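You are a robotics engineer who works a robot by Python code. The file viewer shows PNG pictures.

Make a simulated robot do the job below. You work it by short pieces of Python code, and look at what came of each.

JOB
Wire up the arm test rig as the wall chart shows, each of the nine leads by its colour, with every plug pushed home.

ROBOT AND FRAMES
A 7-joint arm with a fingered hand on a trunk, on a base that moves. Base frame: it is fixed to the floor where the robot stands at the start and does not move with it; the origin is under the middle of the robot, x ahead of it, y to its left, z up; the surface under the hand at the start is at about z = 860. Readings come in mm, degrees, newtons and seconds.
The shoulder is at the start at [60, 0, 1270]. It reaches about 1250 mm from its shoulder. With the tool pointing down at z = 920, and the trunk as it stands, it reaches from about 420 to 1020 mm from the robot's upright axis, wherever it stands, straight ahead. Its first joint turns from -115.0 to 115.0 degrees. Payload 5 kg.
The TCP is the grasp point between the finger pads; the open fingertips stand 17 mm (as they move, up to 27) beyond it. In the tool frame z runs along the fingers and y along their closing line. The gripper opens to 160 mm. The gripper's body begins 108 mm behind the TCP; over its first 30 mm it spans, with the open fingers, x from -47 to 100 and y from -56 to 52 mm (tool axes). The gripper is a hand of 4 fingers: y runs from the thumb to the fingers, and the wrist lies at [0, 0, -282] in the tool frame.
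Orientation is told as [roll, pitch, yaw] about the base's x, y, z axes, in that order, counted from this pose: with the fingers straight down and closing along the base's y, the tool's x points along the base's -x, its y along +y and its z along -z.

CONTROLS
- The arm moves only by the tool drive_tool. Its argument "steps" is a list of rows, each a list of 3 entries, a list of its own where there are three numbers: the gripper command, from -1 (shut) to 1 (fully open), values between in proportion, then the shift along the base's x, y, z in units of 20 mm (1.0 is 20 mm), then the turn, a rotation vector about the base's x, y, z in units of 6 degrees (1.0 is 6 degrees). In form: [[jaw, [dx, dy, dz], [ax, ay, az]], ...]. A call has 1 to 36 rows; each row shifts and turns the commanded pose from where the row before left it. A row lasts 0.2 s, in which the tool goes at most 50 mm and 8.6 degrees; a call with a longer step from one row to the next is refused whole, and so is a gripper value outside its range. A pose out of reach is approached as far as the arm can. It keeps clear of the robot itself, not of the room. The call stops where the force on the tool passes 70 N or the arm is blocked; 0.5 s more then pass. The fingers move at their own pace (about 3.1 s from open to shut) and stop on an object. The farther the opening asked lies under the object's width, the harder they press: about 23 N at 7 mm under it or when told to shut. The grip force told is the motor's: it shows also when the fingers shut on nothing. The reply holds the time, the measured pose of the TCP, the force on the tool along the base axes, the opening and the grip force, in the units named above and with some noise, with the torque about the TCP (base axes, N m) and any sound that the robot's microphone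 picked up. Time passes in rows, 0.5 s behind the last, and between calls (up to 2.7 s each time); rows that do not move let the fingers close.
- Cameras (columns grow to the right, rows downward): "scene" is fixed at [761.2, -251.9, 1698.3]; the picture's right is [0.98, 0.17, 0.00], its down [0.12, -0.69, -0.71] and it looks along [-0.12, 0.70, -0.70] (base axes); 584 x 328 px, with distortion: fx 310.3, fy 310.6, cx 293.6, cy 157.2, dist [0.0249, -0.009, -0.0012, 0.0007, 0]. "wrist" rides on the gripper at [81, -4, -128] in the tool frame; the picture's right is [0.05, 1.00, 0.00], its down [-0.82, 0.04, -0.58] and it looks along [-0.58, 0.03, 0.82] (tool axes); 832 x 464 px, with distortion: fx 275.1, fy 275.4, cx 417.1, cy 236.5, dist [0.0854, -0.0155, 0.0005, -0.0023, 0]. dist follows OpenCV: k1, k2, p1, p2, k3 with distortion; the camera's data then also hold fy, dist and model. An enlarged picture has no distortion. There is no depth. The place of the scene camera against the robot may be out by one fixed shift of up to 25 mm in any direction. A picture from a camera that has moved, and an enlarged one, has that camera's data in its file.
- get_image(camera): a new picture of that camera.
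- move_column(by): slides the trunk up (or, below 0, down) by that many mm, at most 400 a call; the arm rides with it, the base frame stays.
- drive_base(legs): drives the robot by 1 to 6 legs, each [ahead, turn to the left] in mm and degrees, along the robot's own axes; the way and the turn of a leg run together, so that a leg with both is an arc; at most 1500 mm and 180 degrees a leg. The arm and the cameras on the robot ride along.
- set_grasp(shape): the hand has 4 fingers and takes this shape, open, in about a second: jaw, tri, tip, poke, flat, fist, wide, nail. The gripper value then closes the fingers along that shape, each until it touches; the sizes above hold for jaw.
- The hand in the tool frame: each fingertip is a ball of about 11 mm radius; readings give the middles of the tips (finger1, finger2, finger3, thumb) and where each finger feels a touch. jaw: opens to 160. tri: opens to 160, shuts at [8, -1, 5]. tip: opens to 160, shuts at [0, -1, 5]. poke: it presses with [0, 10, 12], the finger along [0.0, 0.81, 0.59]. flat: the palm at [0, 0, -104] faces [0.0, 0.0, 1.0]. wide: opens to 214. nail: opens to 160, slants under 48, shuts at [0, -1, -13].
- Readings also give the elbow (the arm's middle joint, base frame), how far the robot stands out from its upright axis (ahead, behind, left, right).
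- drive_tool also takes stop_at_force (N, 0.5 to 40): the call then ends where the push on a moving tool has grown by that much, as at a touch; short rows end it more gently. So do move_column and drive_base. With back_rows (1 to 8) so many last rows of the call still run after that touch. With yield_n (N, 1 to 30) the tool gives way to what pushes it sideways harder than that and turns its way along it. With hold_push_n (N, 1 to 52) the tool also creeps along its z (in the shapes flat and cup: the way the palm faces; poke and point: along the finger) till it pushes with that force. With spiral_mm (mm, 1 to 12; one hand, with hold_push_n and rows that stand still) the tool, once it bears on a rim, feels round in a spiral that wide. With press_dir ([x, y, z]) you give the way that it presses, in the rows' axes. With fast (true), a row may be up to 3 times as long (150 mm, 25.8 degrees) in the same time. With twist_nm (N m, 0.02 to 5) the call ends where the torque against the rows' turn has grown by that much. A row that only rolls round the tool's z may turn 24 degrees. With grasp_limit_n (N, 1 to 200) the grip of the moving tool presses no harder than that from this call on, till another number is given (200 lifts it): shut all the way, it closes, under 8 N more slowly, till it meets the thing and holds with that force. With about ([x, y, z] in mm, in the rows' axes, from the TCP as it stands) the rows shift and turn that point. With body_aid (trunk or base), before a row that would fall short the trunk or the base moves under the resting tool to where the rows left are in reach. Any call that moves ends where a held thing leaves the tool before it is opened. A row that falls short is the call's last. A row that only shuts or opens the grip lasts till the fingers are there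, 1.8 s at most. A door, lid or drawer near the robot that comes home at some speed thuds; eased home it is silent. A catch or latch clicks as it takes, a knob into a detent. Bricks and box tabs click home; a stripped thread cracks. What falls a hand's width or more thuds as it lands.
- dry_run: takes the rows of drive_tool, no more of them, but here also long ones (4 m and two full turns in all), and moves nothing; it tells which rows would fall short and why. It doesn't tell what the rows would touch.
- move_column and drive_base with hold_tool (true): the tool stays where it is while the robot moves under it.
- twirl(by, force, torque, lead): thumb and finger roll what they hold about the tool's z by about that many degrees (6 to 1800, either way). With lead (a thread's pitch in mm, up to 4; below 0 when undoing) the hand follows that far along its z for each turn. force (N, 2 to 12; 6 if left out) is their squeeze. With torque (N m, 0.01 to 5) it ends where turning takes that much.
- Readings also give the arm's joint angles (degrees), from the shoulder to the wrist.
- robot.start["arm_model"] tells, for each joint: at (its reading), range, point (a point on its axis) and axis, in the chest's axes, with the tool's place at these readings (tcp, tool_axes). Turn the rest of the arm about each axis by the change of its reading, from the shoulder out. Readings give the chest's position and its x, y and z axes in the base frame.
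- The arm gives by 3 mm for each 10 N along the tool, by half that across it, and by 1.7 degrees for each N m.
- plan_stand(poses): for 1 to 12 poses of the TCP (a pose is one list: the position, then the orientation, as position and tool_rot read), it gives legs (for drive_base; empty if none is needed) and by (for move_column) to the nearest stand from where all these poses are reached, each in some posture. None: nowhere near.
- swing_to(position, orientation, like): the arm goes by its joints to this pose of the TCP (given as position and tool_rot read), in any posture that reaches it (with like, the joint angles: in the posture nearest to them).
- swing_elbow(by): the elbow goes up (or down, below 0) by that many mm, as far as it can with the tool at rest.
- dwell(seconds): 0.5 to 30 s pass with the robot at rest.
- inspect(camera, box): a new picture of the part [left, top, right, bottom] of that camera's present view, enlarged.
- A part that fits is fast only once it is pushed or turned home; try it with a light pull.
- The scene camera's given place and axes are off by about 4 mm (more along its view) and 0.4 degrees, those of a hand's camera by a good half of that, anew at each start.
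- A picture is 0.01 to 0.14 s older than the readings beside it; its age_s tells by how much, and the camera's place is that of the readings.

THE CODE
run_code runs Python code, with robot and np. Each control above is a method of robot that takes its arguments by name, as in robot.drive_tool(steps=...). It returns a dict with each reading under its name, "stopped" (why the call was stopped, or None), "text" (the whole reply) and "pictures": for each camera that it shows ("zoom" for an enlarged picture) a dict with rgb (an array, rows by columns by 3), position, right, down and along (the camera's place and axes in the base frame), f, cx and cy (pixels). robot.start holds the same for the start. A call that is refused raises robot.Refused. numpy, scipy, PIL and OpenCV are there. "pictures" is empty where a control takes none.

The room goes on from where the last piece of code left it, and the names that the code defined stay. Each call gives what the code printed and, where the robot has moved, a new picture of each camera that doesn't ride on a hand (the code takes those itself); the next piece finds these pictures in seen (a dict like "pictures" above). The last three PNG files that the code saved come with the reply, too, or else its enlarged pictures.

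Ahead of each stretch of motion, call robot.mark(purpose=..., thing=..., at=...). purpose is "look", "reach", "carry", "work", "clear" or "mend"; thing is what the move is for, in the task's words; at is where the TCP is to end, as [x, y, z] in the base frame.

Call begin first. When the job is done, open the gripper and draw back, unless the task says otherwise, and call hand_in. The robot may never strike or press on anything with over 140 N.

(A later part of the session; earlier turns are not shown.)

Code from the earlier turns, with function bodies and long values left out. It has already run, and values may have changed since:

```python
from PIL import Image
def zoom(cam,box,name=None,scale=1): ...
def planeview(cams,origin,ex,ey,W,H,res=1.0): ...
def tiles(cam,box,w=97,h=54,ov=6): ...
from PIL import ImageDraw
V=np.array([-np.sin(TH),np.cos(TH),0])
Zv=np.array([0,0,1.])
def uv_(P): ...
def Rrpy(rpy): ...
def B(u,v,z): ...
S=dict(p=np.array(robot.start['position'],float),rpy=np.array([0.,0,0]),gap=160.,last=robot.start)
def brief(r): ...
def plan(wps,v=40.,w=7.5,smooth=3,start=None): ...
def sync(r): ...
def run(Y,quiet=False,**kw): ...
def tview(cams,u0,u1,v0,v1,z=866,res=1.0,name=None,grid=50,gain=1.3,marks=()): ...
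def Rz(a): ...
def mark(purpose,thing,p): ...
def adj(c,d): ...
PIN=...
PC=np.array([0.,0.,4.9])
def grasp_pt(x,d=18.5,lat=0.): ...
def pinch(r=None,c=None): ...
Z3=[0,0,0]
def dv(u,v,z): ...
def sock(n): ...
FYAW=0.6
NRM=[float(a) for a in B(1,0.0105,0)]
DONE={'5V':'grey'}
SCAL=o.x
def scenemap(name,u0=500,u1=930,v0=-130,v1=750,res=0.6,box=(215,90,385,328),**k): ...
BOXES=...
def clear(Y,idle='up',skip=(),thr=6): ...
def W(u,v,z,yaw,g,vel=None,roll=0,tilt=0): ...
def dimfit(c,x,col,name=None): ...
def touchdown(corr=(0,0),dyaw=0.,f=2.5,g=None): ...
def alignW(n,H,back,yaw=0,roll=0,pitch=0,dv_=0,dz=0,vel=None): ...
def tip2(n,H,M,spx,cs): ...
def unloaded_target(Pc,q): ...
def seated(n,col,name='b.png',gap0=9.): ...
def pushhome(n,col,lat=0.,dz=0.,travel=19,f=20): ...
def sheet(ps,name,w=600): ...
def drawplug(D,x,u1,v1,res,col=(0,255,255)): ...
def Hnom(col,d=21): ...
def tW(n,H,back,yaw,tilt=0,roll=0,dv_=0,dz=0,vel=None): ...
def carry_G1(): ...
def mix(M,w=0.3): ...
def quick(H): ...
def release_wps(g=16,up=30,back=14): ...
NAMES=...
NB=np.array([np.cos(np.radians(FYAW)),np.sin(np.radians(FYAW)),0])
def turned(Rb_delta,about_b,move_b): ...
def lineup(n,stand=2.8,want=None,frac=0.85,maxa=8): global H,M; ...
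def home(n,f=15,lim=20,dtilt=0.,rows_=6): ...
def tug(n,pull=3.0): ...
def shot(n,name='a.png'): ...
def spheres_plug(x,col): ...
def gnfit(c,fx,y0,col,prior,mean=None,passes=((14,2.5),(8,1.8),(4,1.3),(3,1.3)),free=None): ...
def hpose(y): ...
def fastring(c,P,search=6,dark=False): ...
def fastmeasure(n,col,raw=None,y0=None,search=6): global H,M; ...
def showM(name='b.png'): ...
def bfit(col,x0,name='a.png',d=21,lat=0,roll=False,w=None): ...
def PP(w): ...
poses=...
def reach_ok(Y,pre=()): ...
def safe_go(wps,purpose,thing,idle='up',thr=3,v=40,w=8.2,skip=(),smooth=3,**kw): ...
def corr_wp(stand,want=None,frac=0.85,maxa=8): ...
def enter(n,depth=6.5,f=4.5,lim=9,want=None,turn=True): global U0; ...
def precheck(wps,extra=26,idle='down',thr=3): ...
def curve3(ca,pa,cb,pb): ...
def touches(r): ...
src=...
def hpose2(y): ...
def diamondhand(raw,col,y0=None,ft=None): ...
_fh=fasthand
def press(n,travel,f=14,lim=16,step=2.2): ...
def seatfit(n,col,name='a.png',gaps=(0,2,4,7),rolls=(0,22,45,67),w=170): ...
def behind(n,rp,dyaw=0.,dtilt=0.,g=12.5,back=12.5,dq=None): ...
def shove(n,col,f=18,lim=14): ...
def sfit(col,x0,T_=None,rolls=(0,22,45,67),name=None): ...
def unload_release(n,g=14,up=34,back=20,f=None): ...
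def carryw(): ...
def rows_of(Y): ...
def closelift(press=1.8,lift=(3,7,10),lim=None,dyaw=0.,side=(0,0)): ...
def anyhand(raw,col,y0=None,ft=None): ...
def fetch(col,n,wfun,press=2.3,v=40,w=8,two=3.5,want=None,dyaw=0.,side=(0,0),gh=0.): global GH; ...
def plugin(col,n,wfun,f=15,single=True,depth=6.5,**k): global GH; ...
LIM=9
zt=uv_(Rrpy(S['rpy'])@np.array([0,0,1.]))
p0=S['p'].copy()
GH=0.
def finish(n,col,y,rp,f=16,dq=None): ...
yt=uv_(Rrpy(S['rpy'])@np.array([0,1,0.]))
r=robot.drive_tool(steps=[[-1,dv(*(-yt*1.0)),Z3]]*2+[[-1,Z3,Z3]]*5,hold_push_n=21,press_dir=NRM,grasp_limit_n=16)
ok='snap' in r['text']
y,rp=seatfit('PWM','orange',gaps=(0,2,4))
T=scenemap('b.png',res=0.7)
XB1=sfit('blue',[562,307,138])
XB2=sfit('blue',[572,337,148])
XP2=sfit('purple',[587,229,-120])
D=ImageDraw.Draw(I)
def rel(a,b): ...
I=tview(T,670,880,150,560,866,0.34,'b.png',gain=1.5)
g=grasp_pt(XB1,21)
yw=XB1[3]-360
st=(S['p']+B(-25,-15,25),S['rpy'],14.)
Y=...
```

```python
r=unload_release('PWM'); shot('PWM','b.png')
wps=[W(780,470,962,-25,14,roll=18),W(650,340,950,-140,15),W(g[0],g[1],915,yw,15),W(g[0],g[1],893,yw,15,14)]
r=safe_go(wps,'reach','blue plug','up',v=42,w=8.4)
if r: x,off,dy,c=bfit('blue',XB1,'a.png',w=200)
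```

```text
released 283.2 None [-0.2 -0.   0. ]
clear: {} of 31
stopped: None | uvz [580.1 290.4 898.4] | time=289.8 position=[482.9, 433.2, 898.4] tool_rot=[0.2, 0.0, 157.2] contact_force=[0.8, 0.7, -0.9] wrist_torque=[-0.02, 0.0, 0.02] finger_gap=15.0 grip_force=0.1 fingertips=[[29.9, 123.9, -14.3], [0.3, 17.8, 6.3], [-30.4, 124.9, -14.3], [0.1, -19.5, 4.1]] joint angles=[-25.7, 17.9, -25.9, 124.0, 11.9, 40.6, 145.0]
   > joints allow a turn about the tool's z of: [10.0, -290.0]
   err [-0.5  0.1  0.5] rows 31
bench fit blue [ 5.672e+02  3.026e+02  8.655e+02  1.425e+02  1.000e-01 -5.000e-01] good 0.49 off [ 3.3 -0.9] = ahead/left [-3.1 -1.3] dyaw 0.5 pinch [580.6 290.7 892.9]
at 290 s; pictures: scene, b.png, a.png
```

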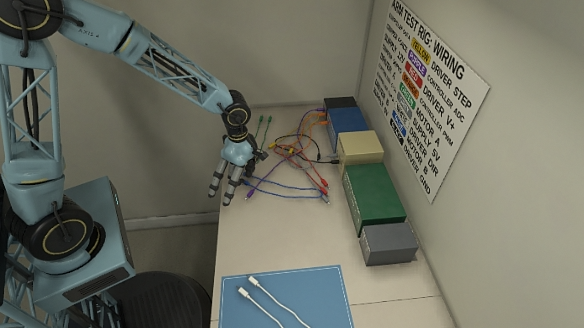

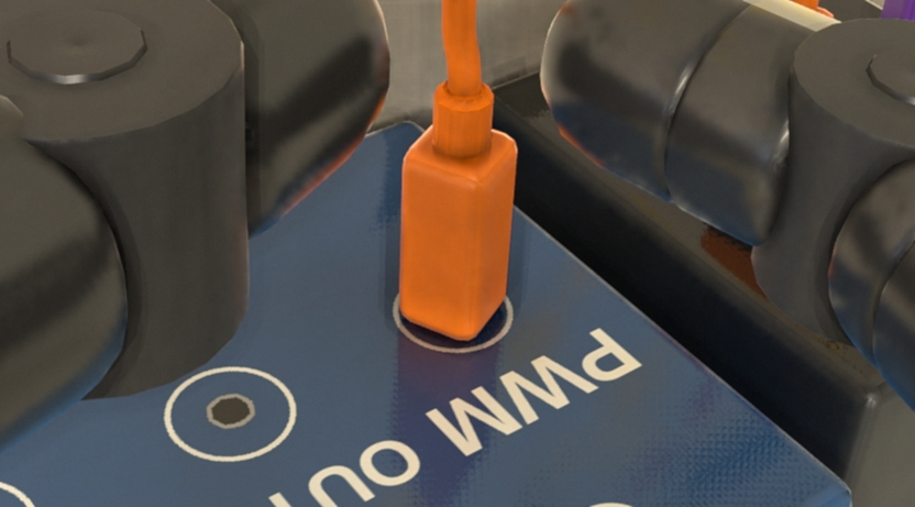

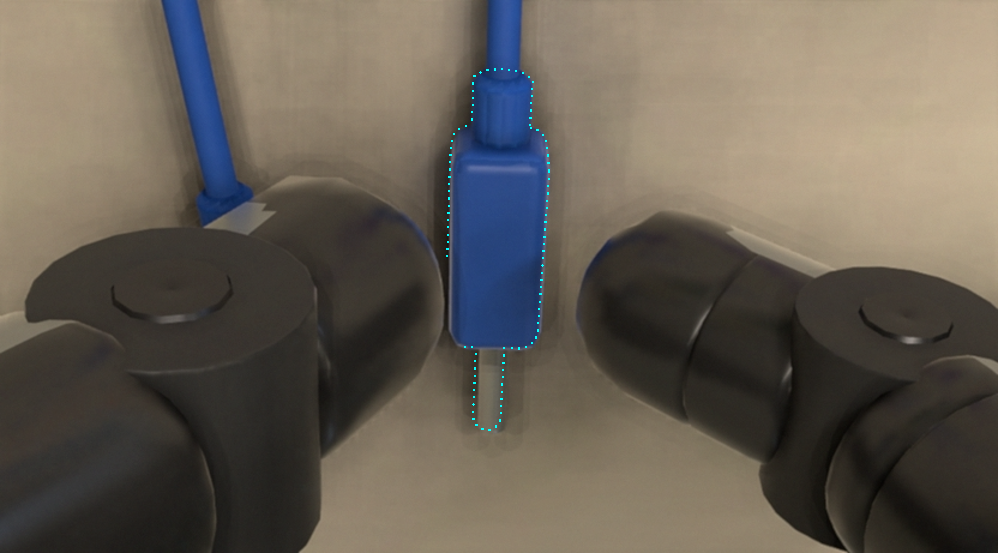

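```python
import inspect as _ins
T=scenemap('a.png')
im=robot.get_image(camera='wrist')['pictures']['wrist']; Image.fromarray(np.asarray(im['rgb']).astype(np.uint8)).resize((1248,696)).save('b.png')
z=zoom('scene',[150,60,450,328],'c.png',1.5)
brief(S['last']); print(x,off,dy,GH,LIM,PIN,BOXES,NAMES)
```

```text
stopped: None | uvz [580.1 290.4 898.4] | time=289.8 position=[482.9, 433.2, 898.4] tool_rot=[0.2, 0.0, 157.2] contact_force=[0.8, 0.7, -0.9] wrist_torque=[-0.02, 0.0, 0.02] finger_gap=15.0 grip_force=0.1 fingertips=[[29.9, 123.9, -14.3], [0.3, 17.8, 6.3], [-30.4, 124.9, -14.3], [0.1, -19.5, 4.1]] joint angles=[-25.7, 17.9, -25.9, 124.0, 11.9, 40.6, 145.0]
   > joints allow a turn about the tool's z of: [10.0, -290.0]
[ 5.67232955e+02  3.02636723e+02  8.65546894e+02  1.42456968e+02
  5.66803129e-02 -5.01238175e-01] [ 3.26970854 -0.88050594] 0.515774302022237 0.0 9 {'grey': (np.float64(9.549238911067572), np.float64(2.793845638417862)), 'red': (16.0, 1.9), 'black': (16.0, 1.9), 'green': (16.0, 1.9), 'blue': (16.0, 1.9), 'white': (14.0, 1.5), 'yellow': (14.0, 1.5), 'orange': (14.2, 1.35), 'purple': (13.4, 1.35)} {'motor': (-45, 32, 946), 'driver': (45, 257, 956), 'supply': (268, 386, 989), 'controller': (395, 582, 955), 'gripper': (588, 675, 946)} {'G1': 'GRIPPER FORCE', 'G2': 'GRIPPER SERVO', 'PWM': 'CONTROLLER PWM', 'OUTA': 'CONTROLLER OUT A', '5VIN': 'CONTROLLER 5V IN', 'ADC': 'CONTROLLER ADC', 'OUTB': 'CONTROLLER OUT B', '12V': 'SUPPLY 12V', 'DIR': 'DRIVER DIR', 'STEP': 'DRIVER STEP', 'V+': 'DRIVER V+', 'GND': 'DRIVER GND', 'A': 'DRIVER A', 'B': 'DRIVER B', 'MB': 'MOTOR B', 'MA': 'MOTOR A'}
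at 290 s; pictures: a.png, b.png, c.png
```

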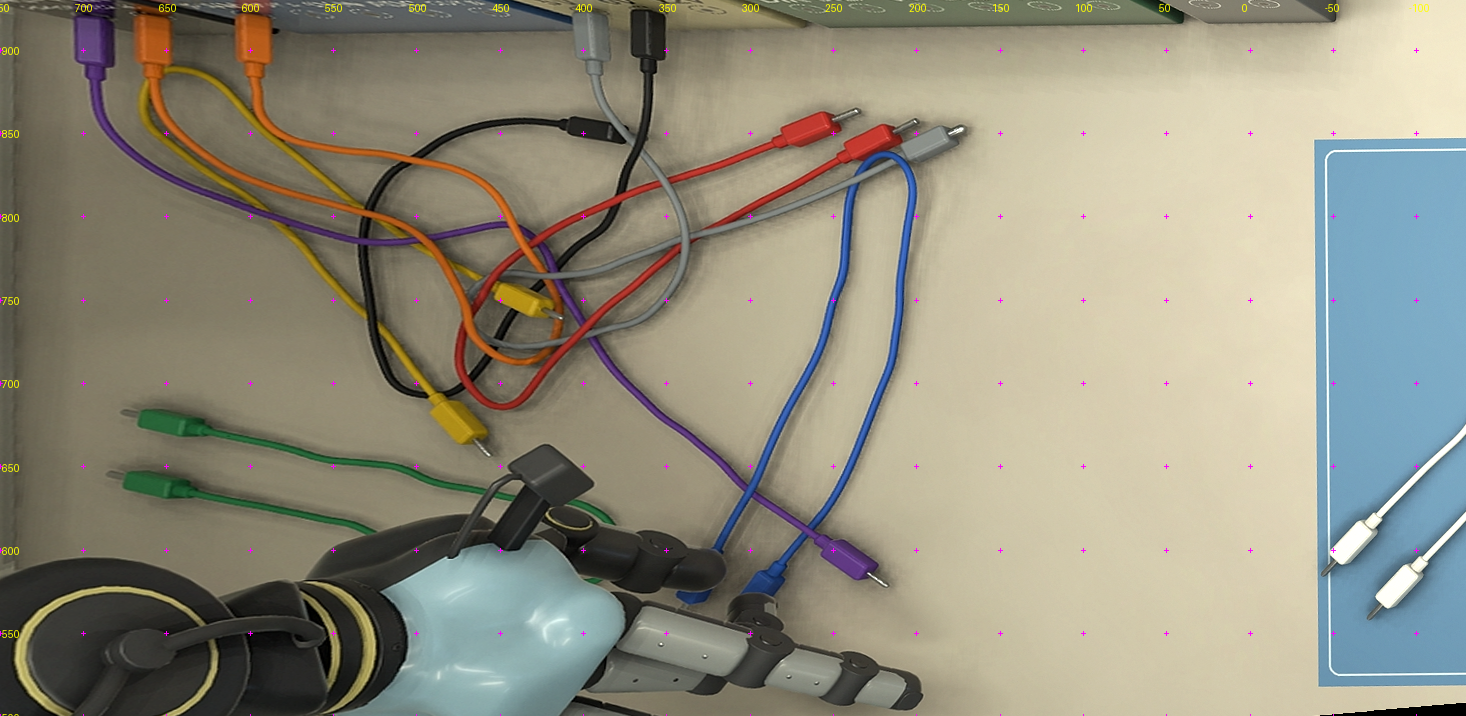

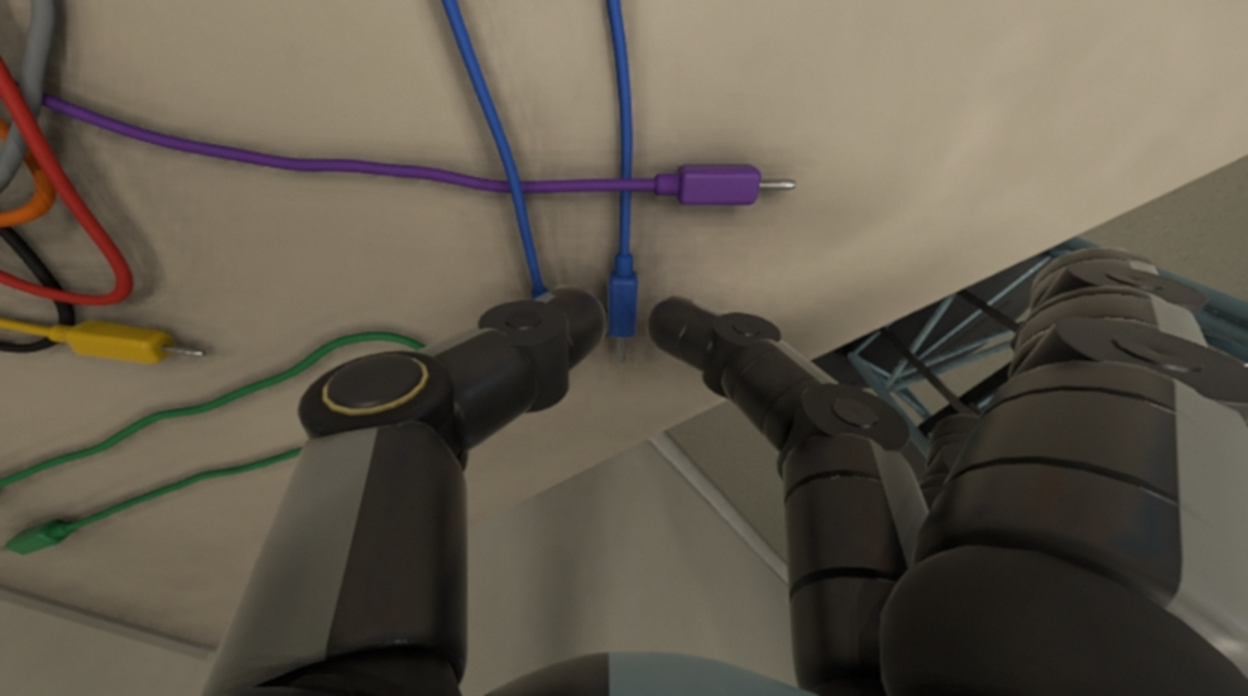

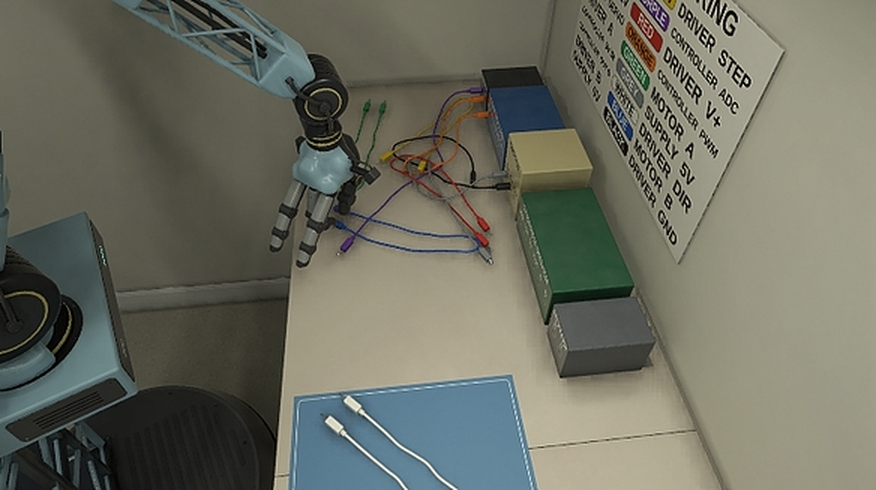

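```python
H=Hnom('blue')
def wfB1():
    return [W(566,255,897,-197,0),W(563,205,900,-168,0),W(610,150,915,-125,0),W(715,75,955,-75,0,roll=12),W(840,5,1010,-25,0,roll=32),W(895,-22,1015,0,0,roll=47),
            tW('MB',H,24,0,tilt=3,roll=50,dv_=-8,dz=55),tW('MB',H,10,0,tilt=3,roll=50,dz=6,vel=25),tW('MB',H,9,0,tilt=3,roll=50,vel=8)]
print(precheck(wfB1()))
Y=plan(wfB1(),v=40,w=8,start=(S['p']+[0,0,0],S['rpy'],0.)); print(len(Y))
p,q,_=tW('MB',H,-17,0,tilt=3,roll=50); clear([np.r_[p,q,0],np.r_[p+Rrpy(q)@np.array([0,0,9.]),q,12],np.r_[p+Rrpy(q)@np.array([0,0,9.]),q,18]],'both',thr=15)
print(PC,NB,NRM,FYAW)
```

```text
clear: {} of 36
37 rows
DRY: would fall short: row 13 (row 13: the arm would meet the robot's body; short by 42.0 mm and 15.0 degrees; another posture of the arm reaches the last pose; with body_aid the robot looks for a place from which the rows are in reach)
False
37
clear: {'motor': (6.9, 'thumb', 2), 'driver': (3.8, 'idle', 2), 'bench': (6.4, 'thumb', 2)} of 3
[0.  0.  4.9] [0.99994517 0.01047178 0.        ] [0.9617867514331616, 0.2740009028591798, 0.0] 0.6
at 290 s; pictures: scene
```

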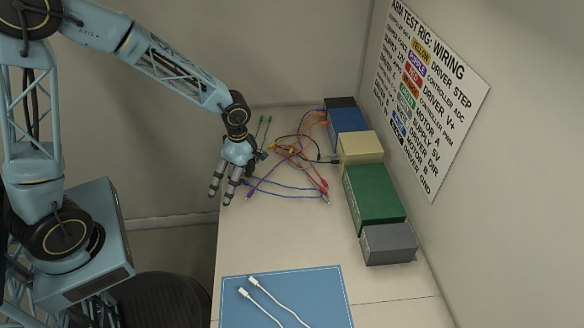

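```python
def dry(wps,start=None,v=40,w=8,pre=()):
    Y=plan(wps,v=v,w=w,start=start,smooth=1)
    rows=list(pre)+rows_of(Y)
    if len(rows)>36:
        idx=np.unique(np.round(np.linspace(0,len(Y)-1,36-len(pre))).astype(int)); Y=Y[idx]; rows=list(pre)+rows_of(Y)
    t=robot.dry_run(steps=rows)['text']; return t,Y
t,Y=dry(wfB1()); print(t)
for i,y in enumerate(Y): print(i,uv_(y[:3]).round(0),y[3:6].round(0))
print(S['last']['text'])
```

```text
would fall short: row 22 (row 22: the arm would meet the robot's body; short by 22.0 mm and 8.0 degrees; another posture of the arm reaches the last pose; with body_aid the robot looks for a place from which the rows are in reach)
fingertips at the last pose, as now bent (base frame): [[793.0, 288.0, 1010.0], [838.0, 245.0, 917.0], [852.0, 302.0, 1013.0], [844.0, 220.0, 889.0]]
0 [581. 290. 898.] [   0.    0. -203.]
1 [575. 277. 899.] [   0.    0. -195.]
2 [570. 264. 901.] [   0.    0. -187.]
3 [566. 251. 902.] [   0.    0. -179.]
4 [565. 238. 903.] [   0.    0. -172.]
5 [564. 224. 904.] [   0.    0. -164.]
6 [563. 211. 905.] [   0.    0. -156.]
7 [568. 199. 906.] [   0.    0. -148.]
8 [576. 190. 909.] [   0.    0. -141.]
9 [585. 180. 912.] [   0.    0. -133.]
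10 [593. 170. 915.] [   0.    0. -125.]
11 [602. 160. 917.] [   0.    0. -117.]
12 [610. 150. 920.] [   0.   -0. -110.]
13 [626. 138. 926.] [   2.   -0. -102.]
14 [642. 127. 932.] [  4.  -0. -94.]
15 [657. 116. 938.] [  5.  -0. -87.]
16 [673. 104. 944.] [  7.  -0. -79.]
17 [689.  93. 950.] [  9.  -0. -72.]
18 [705.  82. 956.] [ 11.  -0. -64.]
19 [721.  71. 963.] [ 13.  -0. -57.]
20 [739.  60. 971.] [ 16.  -0. -50.]
21 [757.  50. 979.] [ 19.  -0. -42.]
22 [775.  39. 986.] [ 22.  -0. -35.]
23 [793.  29. 994.] [ 25.  -0. -28.]
24 [ 811.   19. 1002.] [ 28.  -0. -21.]
25 [ 829.    8. 1010.] [ 30.  -0. -14.]
26 [ 8.460e+02 -1.000e+00  1.015e+03] [34.  0. -7.]
27 [ 861.   -8. 1016.] [38.  0.  0.]
28 [ 876.  -16. 1017.] [42.  0.  7.]
29 [ 891.  -23. 1018.] [46.  0. 13.]
30 [880. -19. 996.] [48. -1. 15.]
31 [858. -10. 965.] [50. -2. 14.]
32 [862.  -5. 941.] [50. -2. 14.]
33 [869.  -2. 918.] [50. -2. 14.]
34 [871.  -1. 907.] [50. -2. 14.]
time: 289.8
position: [482.9, 433.2, 898.4]
tool_rot: [0.2, 0.0, 157.2]
contact_force: [0.8, 0.7, -0.9]
wrist_torque: [-0.02, 0.0, 0.02]
finger_gap: 15.0
grip_force: 0.1
shape: tip
fingertips: [[29.9, 123.9, -14.3], [0.3, 17.8, 6.3], [-30.4, 124.9, -14.3], [0.1, -19.5, 4.1]]
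joint angles: [-25.7, 17.9, -25.9, 124.0, 11.9, 40.6, 145.0]
elbow: [206.4, 250.6, 1502.9]
joints allow a turn about the tool's z of: [10.0, -290.0]
trunk travel left (down, up): [-394.0, 596.0]
robot x, y, heading: [67.5, 43.9, 40.5]
stands out: [642.0, 310.0, 370.0, 350.0]
chest position: [69.7, 43.2, 1039.9]
chest axes: [[0.7619, 0.6477, -0.0001], [-0.6477, 0.7619, -0.0001], [0.0, 0.0001, 1.0]]
at 290 s; pictures: scene
```

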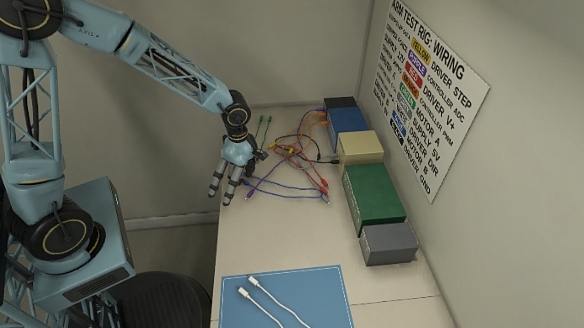

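```python
end=lambda ro=50:[tW('MB',H,24,0,tilt=3,roll=ro,dv_=-8,dz=55),tW('MB',H,10,0,tilt=3,roll=ro,dz=6,vel=25),tW('MB',H,9,0,tilt=3,roll=ro,vel=8)]
st=[W(566,255,897,-197,0),W(563,205,900,-168,0),W(610,150,915,-125,0)]
var={'noroll first':st+[W(715,75,955,-65,0),W(840,5,1010,0,0,roll=5),W(895,-22,1015,0,0,roll=47)]+end(),
'pos first':st+[W(760,55,975,-100,0),W(870,-10,1015,-50,0,roll=10),W(895,-22,1015,0,0,roll=47)]+end(),
'low':st+[W(715,75,925,-65,0),W(830,5,940,0,0,roll=20)]+end()[1:],
'vertical only':st+[W(715,75,955,-65,0),W(840,5,1010,0,0)]}
for k,wp in var.items():
    t,Y=dry(wp); print(k,len(Y),t.split('\nfingertips')[0])
    import re
    m=re.search(r'row (\d+)',t)
    if m and not t.startswith('every'): y=Y[int(m.group(1))]; print('   at',uv_(y[:3]).round(0),y[3:6].round(0))
print(robot.start['arm_model'])
```

```text
noroll first 36 would fall short: row 27 (row 27: the arm would meet the robot's body; short by 9.0 mm and 7.0 degrees; another posture of the arm reaches the last pose; with body_aid the robot looks for a place from which the rows are in reach)
   at [ 8.510e+02 -1.000e+00  1.016e+03] [13.  0. 15.]
pos first 37 would fall short: row 25 (row 25: the arm would meet the robot's body; short by 3.0 mm and 8.0 degrees; another posture of the arm reaches the last pose; with body_aid the robot looks for a place from which the rows are in reach)
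   at [ 875.  -14. 1020.] [ 18.   0. -24.]
low 34 would fall short: row 25 (row 25: the arm would meet the robot's body; short by 14.0 mm and 8.0 degrees; another posture of the arm reaches the last pose; with body_aid the robot looks for a place from which the rows are in reach)
   at [786.  31. 939.] [ 12.   0. -10.]
vertical only 29 every row is in reach
{'at': [18.69, 20.63, 20.52, 112.63, -9.43, 48.32, -83.09], 'range': [[-112.0, 112.0], [-18.0, 155.0], [-147.0, 147.0], [2.0, 147.0], [-164.0, 164.0], [-115.0, 115.0], [-172.0, 172.0]], 'point': [[59.9, -0.1, -99.9], [59.9, -0.1, 0.1], [109.9, -17.0, 140.2], [267.2, -54.2, 453.0], [405.6, -44.5, 386.9], [637.9, -16.1, 178.6], [638.0, -16.0, 108.6]], 'axis': [[0.0001, 0.0001, -1.0], [0.3204, 0.9473, 0.0001], [0.3337, -0.1129, 0.9359], [-0.0107, 0.9923, 0.1235], [0.7417, 0.0907, -0.6646], [-0.1204, 0.9927, 0.0012], [0.0003, 0.0012, -1.0]], 'slides': [False, False, False, False, False, False, False], 'tcp': [638.0, -15.7, -103.1], 'tool_axes': [[-1.0, -0.0001, -0.0003], [-0.0001, 1.0, 0.0012], [0.0003, 0.0012, -1.0]]}
at 290 s; pictures: scene
```

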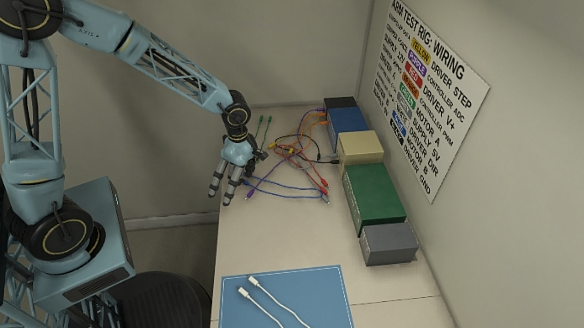

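```python
def first_fail(wp):
    t,Y=dry(wp); m=re.search(r'row (\d+)',t)
    if t.startswith('every'): return 'ok'
    y=Y[int(m.group(1))]; return f"{uv_(y[:3]).round(0)} {y[3:6].round(0)} {t[t.index('(')+1:][:60]}"
for u,v,z in [(850,5,1010),(880,5,905),(880,100,905),(880,200,905),(880,300,905),(880,420,905),(880,520,905),(700,5,950),(700,300,950)]:
    for ro in (50,-40):
        print((u,v,z),ro,first_fail([W(600,200,950,-120,0),W(u,v,z+60,0,0),W(u,v,z,0,0,roll=ro)]))
p,q,_=tW('MB',H,-17,0,tilt=3,roll=50)
print(robot.plan_stand(poses=[list(map(float,np.r_[p,q]))])['text'])
```

```text
(850, 5, 1010) 50 [ 850.    3. 1042.] [26.  0. 15.] row 31: the arm would meet the robot's body; short by 11.0 m
(850, 5, 1010) -40 ok
(880, 5, 905) 50 [880.   4. 947.] [18.  0. 15.] row 30: the arm would meet the robot's body; short by 10.0 m
(880, 5, 905) -40 ok
(880, 100, 905) 50 [880.  98. 937.] [26.  0. 15.] row 31: the arm would meet the robot's body; short by 9.0 mm
(880, 100, 905) -40 ok
(880, 200, 905) 50 [880. 197. 928.] [34.  0. 15.] row 32: the arm would meet the robot's body; short by 3.0 mm
(880, 200, 905) -40 ok
(880, 300, 905) 50 [880. 297. 918.] [42.  0. 15.] row 33: the arm would meet the robot's body; short by 3.0 mm
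(880, 300, 905) -40 ok
(880, 420, 905) 50 [880. 416. 908.] [50.  0. 15.] row 34: the arm would meet the robot's body; short by 4.0 mm
(880, 420, 905) -40 ok
(880, 520, 905) 50 ok
(880, 520, 905) -40 [880. 523. 921.] [-32.   0.  15.] row 32: the arm is stretched; short by 11.0 mm and 7.0 degre
(700, 5, 950) 50 [700.   2. 963.] [42.  0. 15.] row 33: the arm would meet the robot's body; short by 10.0 m
(700, 5, 950) -40 ok
(700, 300, 950) 50 ok
(700, 300, 950) -40 ok
legs: [[75.0, 0.0]]
by: 0.0
at 290 s; pictures: scene
```

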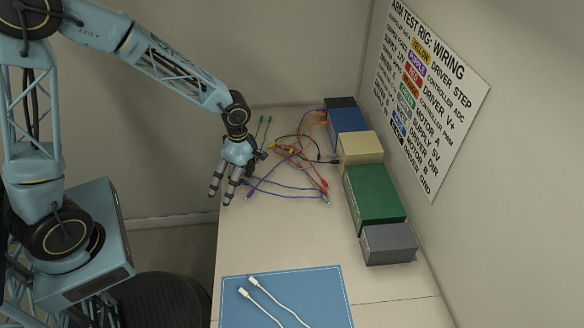

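```python
print('roll first',first_fail([W(600,200,950,-120,0),W(650,250,980,0,0,roll=50),W(880,5,905,0,0,roll=50)]))
print('roll first high',first_fail([W(600,200,950,-120,0),W(650,250,1100,0,0,roll=50),W(880,5,1100,0,0,roll=50)]))
print('roll first 2',first_fail([W(600,200,950,-120,0),W(650,150,950,0,0,roll=50),W(650,5,950,0,0,roll=50),W(880,5,905,0,0,roll=50)]))
print('tilt',first_fail([W(600,200,950,-120,0),W(880,5,950,0,0,tilt=20),W(880,5,905,0,0,roll=50,tilt=20)]))
print('vertical far right',first_fail([W(600,200,950,-120,0),W(880,5,950,0,0),W(880,-300,905,0,0)]))
print('vertical low',first_fail([W(600,200,950,-120,0),W(880,5,950,0,0),W(880,5,600,0,0)]))
print('vertical low left',first_fail([W(600,200,950,-120,0),W(880,400,950,0,0),W(880,400,600,0,0)]))
for n,ro in (('MB',50),('MA',50),('B',50),('A',50),('GND',50),('V+',50),('STEP',54),('OUTA',39)):
    p,q,_=tW(n,H,-17,0,tilt=3,roll=ro); print(n,robot.plan_stand(poses=[list(map(float,np.r_[p,q]))])['text'].replace('\n',' '))
print([np.round(uv_(np.array(p[:3])),0).tolist()+np.round(p[3:],0).tolist() for p in poses])
```

```text
roll first ok
roll first high ok
roll first 2 ok
tilt [878.   5. 948.] [  7. -19.  13.] row 29: the arm would meet the robot's body; short by 6.0 mm
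vertical far right ok
vertical low ok
vertical low left ok
MB legs: [[75.0, 0.0]] by: 0.0
MA legs: [[75.0, 0.0]] by: 0.0
B legs: [] by: 0.0
A legs: [] by: 0.0
GND legs: [] by: 0.0
V+ legs: [] by: 0.0
STEP legs: [] by: 0.0
OUTA legs: [[75.0, 0.0]] by: 0.0
[[838.0, 601.0, 879.0, 0.0, 0.0, 61.0], [838.0, 601.0, 930.0, 0.0, 0.0, 61.0], [884.0, 516.0, 913.0, 7.0, -3.0, 24.0], [884.0, 550.0, 950.0, 7.0, -3.0, 24.0], [575.0, -85.0, 879.0, 0.0, 0.0, 151.0], [585.0, 250.0, 879.0, 0.0, 0.0, -115.0], [575.0, 295.0, 879.0, 0.0, 0.0, 165.0], [640.0, 655.0, 879.0, 0.0, 0.0, 92.0], [895.0, -35.0, 909.0, 45.0, 0.0, 15.0]]
at 290 s; pictures: scene
```

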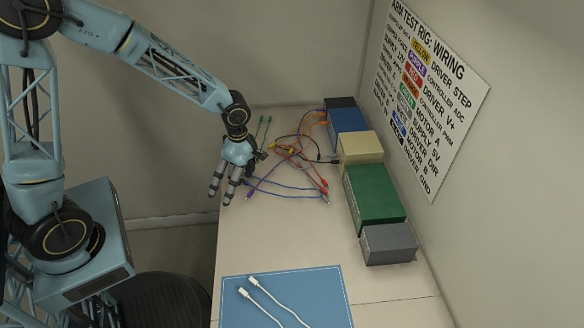

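```python
def wfB1(ro=50):
    return [W(566,255,897,-197,0),W(563,205,900,-168,0),W(605,155,915,-125,0),W(650,125,945,-70,0,roll=20),W(715,85,975,-10,0,roll=ro-2),W(892,-22,1015,0,0,roll=ro),
            tW('MB',H,24,0,tilt=3,roll=ro,dv_=-8,dz=55),tW('MB',H,10,0,tilt=3,roll=ro,dz=6,vel=25),tW('MB',H,9,0,tilt=3,roll=ro,vel=8)]
for ro in (50,56,62): print(ro,first_fail(wfB1(ro)+[tW('MB',H,-25,0,tilt=3,roll=ro)]))
print(precheck(wfB1()))
```

```text
50 ok
56 ok
62 ok
clear: {} of 40
41 rows
DRY: would fall short: row 13 (row 13: the arm would meet the robot's body; short by 14.0 mm and 11.0 degrees; another posture of the arm reaches the last pose; with body_aid the robot looks for a place from which the rows are in reach)
False
at 290 s; pictures: scene
```

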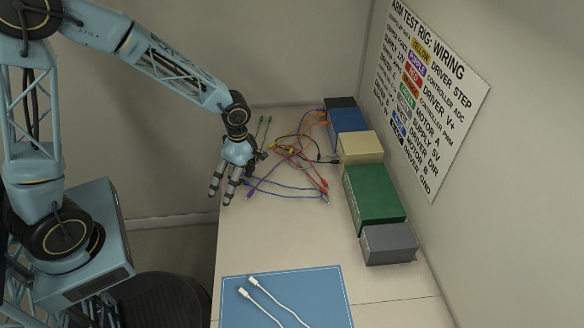

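```python
z=zoom('scene',[0,0,260,328],'a.png',1.3)
print(np.asarray(z['rgb']).shape)
Image.fromarray(np.asarray(robot.start['pictures']['scene']['rgb']).astype(np.uint8)).resize((1168,656)).save('b.png')
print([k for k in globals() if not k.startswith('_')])
```

```text
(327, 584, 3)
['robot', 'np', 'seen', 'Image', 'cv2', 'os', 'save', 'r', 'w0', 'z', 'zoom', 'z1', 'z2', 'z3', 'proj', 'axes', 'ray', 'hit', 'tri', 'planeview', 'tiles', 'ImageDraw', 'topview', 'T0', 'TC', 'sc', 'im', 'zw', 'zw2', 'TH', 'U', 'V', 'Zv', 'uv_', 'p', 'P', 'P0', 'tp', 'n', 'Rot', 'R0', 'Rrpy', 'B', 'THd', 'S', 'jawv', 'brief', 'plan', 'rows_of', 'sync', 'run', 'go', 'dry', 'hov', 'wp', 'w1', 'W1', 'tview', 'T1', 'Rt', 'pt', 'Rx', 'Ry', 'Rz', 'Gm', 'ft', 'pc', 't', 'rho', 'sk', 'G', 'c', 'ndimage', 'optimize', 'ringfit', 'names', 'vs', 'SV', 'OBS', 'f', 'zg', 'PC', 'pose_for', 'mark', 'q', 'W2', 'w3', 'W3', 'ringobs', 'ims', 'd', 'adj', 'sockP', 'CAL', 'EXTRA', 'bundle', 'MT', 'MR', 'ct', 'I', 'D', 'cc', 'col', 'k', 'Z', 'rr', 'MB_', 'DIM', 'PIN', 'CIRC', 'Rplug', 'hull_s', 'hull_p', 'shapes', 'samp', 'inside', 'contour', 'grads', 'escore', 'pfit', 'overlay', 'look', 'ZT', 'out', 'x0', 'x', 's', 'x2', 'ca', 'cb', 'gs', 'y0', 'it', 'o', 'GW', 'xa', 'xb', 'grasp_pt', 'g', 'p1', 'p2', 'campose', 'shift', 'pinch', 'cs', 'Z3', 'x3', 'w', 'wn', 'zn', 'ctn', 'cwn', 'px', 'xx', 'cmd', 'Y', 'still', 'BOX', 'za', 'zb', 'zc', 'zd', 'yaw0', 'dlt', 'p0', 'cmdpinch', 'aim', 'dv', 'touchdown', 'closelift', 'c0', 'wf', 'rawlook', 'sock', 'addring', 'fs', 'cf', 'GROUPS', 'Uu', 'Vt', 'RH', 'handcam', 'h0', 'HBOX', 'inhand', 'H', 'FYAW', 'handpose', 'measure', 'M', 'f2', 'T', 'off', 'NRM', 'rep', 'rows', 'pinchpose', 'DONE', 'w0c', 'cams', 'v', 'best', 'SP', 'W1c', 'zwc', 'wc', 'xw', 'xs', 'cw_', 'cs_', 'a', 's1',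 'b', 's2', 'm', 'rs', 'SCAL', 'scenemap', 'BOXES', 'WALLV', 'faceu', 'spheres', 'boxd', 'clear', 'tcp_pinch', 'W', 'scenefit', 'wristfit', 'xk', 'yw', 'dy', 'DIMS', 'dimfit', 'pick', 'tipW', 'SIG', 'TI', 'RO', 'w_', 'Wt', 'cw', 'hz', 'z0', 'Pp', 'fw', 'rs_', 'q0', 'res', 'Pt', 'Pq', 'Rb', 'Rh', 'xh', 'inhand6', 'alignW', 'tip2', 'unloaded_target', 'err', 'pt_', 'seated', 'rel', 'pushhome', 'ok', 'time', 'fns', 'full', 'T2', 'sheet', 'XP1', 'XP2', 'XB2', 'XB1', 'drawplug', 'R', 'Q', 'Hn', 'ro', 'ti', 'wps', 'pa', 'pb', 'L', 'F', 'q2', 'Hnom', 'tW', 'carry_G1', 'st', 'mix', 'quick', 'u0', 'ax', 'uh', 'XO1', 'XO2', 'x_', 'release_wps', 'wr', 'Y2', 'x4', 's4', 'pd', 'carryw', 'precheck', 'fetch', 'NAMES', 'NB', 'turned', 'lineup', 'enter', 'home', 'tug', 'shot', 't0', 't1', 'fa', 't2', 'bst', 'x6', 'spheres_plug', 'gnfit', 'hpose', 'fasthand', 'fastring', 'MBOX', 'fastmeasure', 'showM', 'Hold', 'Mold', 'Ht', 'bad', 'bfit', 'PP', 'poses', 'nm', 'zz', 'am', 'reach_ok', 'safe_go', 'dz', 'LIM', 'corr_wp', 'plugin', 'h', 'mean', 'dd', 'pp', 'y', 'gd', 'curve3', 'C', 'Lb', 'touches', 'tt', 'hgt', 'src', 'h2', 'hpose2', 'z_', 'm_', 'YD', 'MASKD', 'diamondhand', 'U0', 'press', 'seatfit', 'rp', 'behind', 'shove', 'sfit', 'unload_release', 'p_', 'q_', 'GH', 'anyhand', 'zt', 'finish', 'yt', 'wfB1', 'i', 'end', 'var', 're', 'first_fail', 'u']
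at 290 s; pictures: a.png, b.png
```

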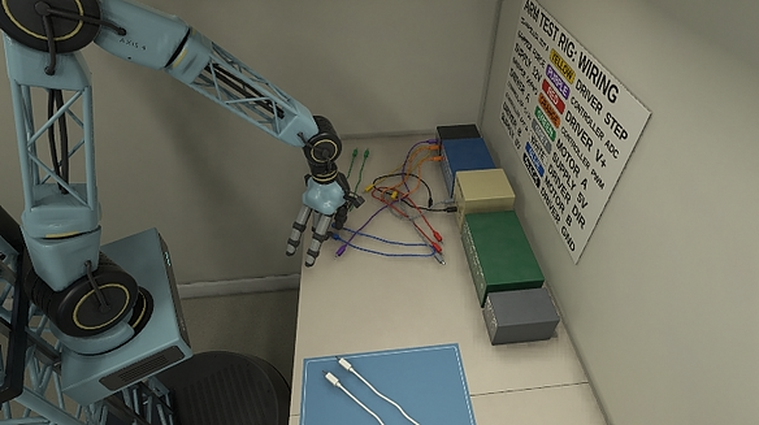

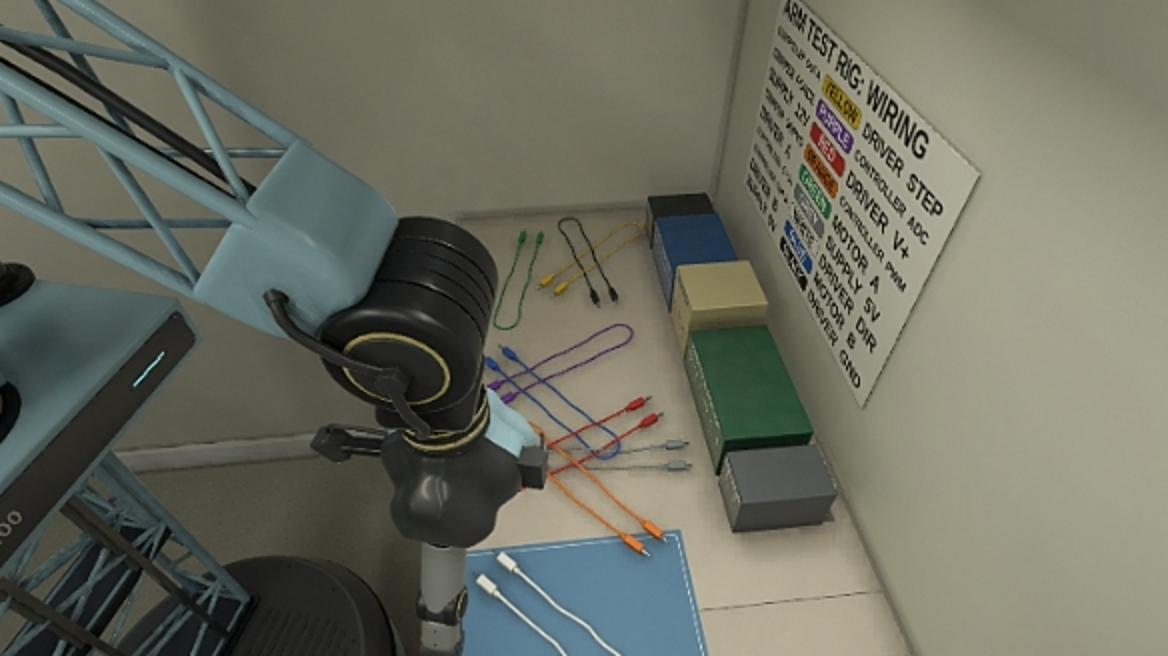

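```python
def dry2(segs):
    """segs: (wp,n rows) each"""
    X=[np.r_[S['p'],S['rpy'],0]]
    for wp,n in segs:
        b=np.r_[wp[0],wp[1],0]; a=X[-1].copy(); X+=[a+(b-a)*k/n for k in range(1,n+1)]
    Y=np.array(X); t=robot.dry_run(steps=rows_of(Y))['text']; m=re.search(r'row (\d+)',t)
    if t.startswith('every'): return 'ok'
    y=Y[int(m.group(1))]; return f"{uv_(y[:3]).round(0)} {y[3:6].round(0)} {t[t.index('(')+1:][:70]}"
for n in (3,6,12,25): print(n,dry2([(W(600,200,950,-120,0),3),(W(880,5,950,0,0),4),(W(880,5,905,0,0,roll=50),n)]))
for n in (3,6,12,25): print('near',n,dry2([(W(600,200,950,-120,0),3),(W(650,130,950,0,0),3),(W(650,130,950,0,0,roll=50),n),(W(880,5,905,0,0,roll=50),4)]))
for n in (3,6,12,25): print('near left',n,dry2([(W(600,200,950,-120,0),3),(W(650,250,950,0,0),3),(W(650,250,950,0,0,roll=50),n),(W(880,5,905,0,0,roll=50),4)]))
```

```text
3 [880.   4. 939.] [17.  0. 15.] row 8: the arm would meet the robot's body; short by 13.0 mm and 13.0 
6 [880.   4. 947.] [ 8.  0. 15.] row 8: the arm would meet the robot's body; short by 5.0 mm and 5.0 de
12 ok
25 ok
near 3 ok
near 6 ok
near 12 ok
near 25 ok
near left 3 [650. 247. 954.] [33.  0. 15.] row 8: the arm would meet the robot's body; short by 1.0 mm and 6.0 de
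near left 6 [650. 247. 954.] [33.  0. 15.] row 10: the arm would meet the robot's body; short by 1.0 mm and 6.0 d
near left 12 ok
near left 25 ok
at 290 s; pictures: scene
```

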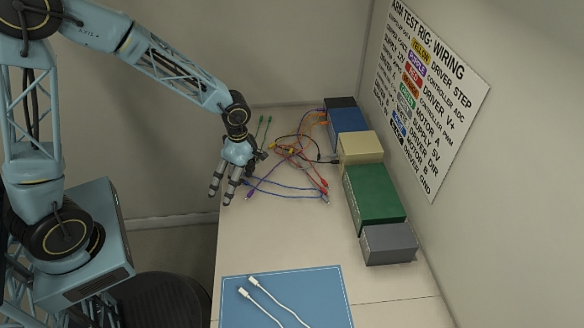

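```python
def wfB1(ro=50):
    return [W(566,255,897,-197,0),W(563,205,900,-168,0),W(605,155,920,-125,0,roll=8),W(655,120,950,-70,0,roll=26),W(740,70,980,-15,0,roll=ro-7),W(892,-22,1015,0,0,roll=ro),
            tW('MB',H,24,0,tilt=3,roll=ro,dv_=-8,dz=55),tW('MB',H,10,0,tilt=3,roll=ro,dz=6,vel=25),tW('MB',H,9,0,tilt=3,roll=ro,vel=8)]
for ro in (50,56,62): print(ro,first_fail(wfB1(ro)+[tW('MB',H,-25,0,tilt=3,roll=ro)]))
print(precheck(wfB1()))
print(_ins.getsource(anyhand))
import dis
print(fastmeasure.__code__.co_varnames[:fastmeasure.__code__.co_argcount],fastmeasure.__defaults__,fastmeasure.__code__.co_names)
print(src if isinstance(src,str) else '')
```

```text
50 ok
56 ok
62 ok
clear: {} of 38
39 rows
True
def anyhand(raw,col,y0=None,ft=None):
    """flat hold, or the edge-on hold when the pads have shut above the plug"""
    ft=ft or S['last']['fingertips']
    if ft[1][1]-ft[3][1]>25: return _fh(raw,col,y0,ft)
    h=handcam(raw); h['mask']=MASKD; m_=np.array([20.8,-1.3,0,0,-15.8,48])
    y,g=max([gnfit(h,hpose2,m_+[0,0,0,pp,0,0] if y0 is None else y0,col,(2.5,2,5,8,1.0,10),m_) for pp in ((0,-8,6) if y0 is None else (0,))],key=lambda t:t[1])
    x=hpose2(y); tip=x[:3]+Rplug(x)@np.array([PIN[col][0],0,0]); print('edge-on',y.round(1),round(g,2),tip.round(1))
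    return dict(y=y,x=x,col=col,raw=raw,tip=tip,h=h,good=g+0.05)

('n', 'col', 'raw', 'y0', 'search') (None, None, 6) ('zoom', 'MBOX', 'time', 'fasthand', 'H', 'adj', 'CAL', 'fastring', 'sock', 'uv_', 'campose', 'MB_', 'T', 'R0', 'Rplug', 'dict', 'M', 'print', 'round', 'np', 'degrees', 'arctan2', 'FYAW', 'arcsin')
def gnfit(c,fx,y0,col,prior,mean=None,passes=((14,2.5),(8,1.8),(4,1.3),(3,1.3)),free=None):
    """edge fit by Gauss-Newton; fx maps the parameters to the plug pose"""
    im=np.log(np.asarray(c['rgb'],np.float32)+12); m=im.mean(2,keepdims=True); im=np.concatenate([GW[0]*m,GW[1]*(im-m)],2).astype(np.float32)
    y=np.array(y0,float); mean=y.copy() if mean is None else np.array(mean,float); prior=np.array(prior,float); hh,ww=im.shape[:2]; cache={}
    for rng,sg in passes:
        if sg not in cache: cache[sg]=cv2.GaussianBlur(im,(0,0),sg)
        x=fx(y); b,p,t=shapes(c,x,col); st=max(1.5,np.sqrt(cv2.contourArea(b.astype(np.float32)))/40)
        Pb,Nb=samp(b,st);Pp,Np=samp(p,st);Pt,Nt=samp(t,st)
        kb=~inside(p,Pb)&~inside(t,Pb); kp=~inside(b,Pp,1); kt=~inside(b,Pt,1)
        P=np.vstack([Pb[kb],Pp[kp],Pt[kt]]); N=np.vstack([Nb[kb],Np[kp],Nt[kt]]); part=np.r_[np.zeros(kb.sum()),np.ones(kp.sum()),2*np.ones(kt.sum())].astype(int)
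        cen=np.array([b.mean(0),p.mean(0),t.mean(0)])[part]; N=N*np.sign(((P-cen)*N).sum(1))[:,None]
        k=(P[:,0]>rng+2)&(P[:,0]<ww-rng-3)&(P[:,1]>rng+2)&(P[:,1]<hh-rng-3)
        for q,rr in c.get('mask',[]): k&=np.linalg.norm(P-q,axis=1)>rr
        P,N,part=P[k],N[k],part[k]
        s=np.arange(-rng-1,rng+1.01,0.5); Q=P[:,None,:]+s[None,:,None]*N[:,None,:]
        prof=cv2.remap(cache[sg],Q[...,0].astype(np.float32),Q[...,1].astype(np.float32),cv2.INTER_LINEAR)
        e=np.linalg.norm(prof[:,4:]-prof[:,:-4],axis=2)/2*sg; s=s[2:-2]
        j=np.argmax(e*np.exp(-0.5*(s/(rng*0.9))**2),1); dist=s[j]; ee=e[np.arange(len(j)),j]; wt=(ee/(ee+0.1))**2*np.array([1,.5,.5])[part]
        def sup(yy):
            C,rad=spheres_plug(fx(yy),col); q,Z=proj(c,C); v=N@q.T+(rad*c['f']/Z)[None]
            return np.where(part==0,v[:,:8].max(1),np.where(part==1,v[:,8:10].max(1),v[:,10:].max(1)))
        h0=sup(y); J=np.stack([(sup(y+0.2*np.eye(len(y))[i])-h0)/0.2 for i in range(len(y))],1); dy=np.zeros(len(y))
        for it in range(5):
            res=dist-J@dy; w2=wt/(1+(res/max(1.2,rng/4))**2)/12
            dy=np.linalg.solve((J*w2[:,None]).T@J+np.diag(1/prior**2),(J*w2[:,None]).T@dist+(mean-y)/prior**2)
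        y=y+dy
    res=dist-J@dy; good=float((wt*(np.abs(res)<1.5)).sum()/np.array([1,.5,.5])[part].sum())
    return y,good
at 290 s; pictures: scene
```

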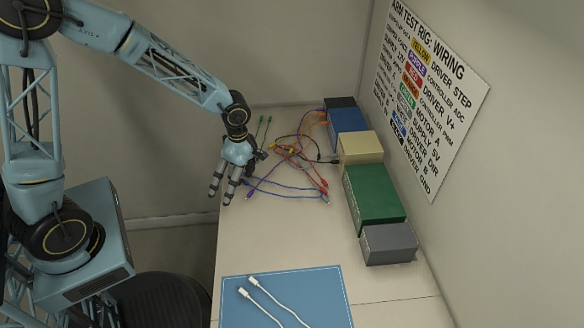

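```python
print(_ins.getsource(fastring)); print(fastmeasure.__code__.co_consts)
T_=[adj(t,SCAL) for t in tiles('scene',(330,170,400,280))]
imv=planeview(T_,B(917,270,965),-V,-Zv,330,105,0.25)
Image.fromarray(np.clip(imv*1.5,0,255).astype(np.uint8)).save('a.png')
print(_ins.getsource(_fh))
```

```text
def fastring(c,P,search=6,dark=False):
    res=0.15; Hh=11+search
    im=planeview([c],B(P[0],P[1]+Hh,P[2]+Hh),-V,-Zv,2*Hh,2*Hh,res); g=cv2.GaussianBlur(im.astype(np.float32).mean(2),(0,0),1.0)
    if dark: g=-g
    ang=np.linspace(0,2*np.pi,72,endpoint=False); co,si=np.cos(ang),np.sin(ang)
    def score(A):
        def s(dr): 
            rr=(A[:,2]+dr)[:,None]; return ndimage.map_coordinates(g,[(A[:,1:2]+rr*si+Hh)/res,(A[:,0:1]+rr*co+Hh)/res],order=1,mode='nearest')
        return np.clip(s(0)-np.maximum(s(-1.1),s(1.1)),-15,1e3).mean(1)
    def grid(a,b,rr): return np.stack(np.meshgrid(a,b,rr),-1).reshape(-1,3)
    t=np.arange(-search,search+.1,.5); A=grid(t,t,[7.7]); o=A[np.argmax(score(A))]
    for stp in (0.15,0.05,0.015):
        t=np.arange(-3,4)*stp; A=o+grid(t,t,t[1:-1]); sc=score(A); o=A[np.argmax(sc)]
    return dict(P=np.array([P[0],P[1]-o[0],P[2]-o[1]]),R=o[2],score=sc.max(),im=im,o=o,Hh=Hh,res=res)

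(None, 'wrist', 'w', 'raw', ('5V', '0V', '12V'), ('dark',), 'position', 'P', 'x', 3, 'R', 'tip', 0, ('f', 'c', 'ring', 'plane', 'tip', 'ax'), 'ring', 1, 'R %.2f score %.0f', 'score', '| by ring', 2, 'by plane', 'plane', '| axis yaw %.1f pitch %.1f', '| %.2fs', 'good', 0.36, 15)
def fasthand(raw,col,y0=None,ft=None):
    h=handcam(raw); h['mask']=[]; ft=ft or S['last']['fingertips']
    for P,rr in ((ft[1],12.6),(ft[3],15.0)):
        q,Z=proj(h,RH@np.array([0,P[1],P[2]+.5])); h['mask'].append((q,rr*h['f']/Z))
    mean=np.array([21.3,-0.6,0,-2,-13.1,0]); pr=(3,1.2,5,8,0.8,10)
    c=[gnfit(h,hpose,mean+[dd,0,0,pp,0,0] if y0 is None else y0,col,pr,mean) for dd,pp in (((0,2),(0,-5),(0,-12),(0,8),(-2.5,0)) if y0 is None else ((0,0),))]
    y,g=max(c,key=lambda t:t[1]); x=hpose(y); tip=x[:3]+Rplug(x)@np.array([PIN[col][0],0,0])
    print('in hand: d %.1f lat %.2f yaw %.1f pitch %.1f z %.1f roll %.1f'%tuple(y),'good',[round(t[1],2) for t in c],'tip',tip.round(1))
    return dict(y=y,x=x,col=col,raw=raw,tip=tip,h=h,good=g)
at 290 s; pictures: a.png
```

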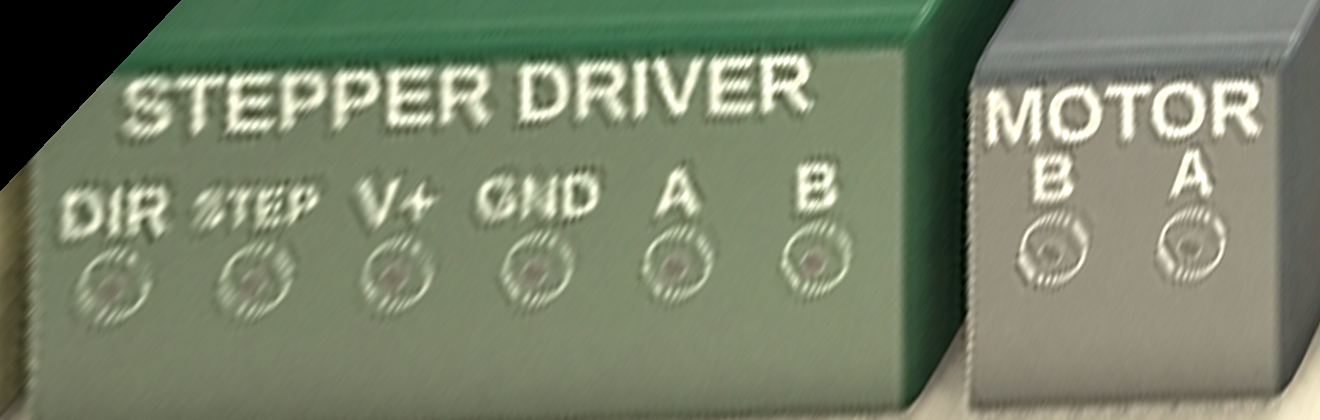

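```python
x=np.array([567.233,302.637,865.55,142.457,0.06,-0.5]); off=np.array([3.27,-0.88]); dy=0.52
mark('reach','blue plug',B(*grasp_pt(x,21),879))
r=touchdown(off+np.array([-0.6,-0.8])*0.8,dy,g=15); print(pinch().round(1),touches(r))
x,off,dy,c=bfit('blue',x)
```

```text
stopped: stopped in row 6: the force on the tool changed by as much as was asked; the commanded pose now lies on the row's line, as far along as the tool got | uvz [584.2 289.1 878.4] | time=291.7 position=[487.2, 433.0, 878.4] tool_rot=[0.2, 0.0, 157.3] contact_force=[-0.8, 0.6, 0.5] wrist_torque=[-0.01, 0.02, 0.0] finger_gap=16.3 grip_force=0.1 fingertips=[[29.9, 123.9, -14.3], [0.3, 17.8, 6.3], [-30.4, 124.9, -14.3], [0.1, -19.5, 4.1]] joint angles=[-24.6, 19.9, -25.2, 124.3, 13.4, 38.4, 143.2]
   > touch: [-, -, -, [-0.3, -21.4, 18.9]]
   > joints allow a turn about the tool's z of: [10.0, -270.0]
   > stopped in row 6: the force on the tool changed by as much as was asked; the commanded pose now lies on the row's line, as far along as the tool got
   err [0. 0. 0.] rows 6
[584.2 289.1 873.5] [None, None, None, [-0.3, -21.4, 18.9]]
bench fit blue [5.679e+02 3.017e+02 8.655e+02 1.430e+02 0.000e+00 2.000e-01] good 0.48 off [-0.5  0.6] = ahead/left [ 0.8 -0.1] dyaw 1.1 pinch [585.2 288.5 873.9]
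at 292 s; pictures: scene, a.png
```

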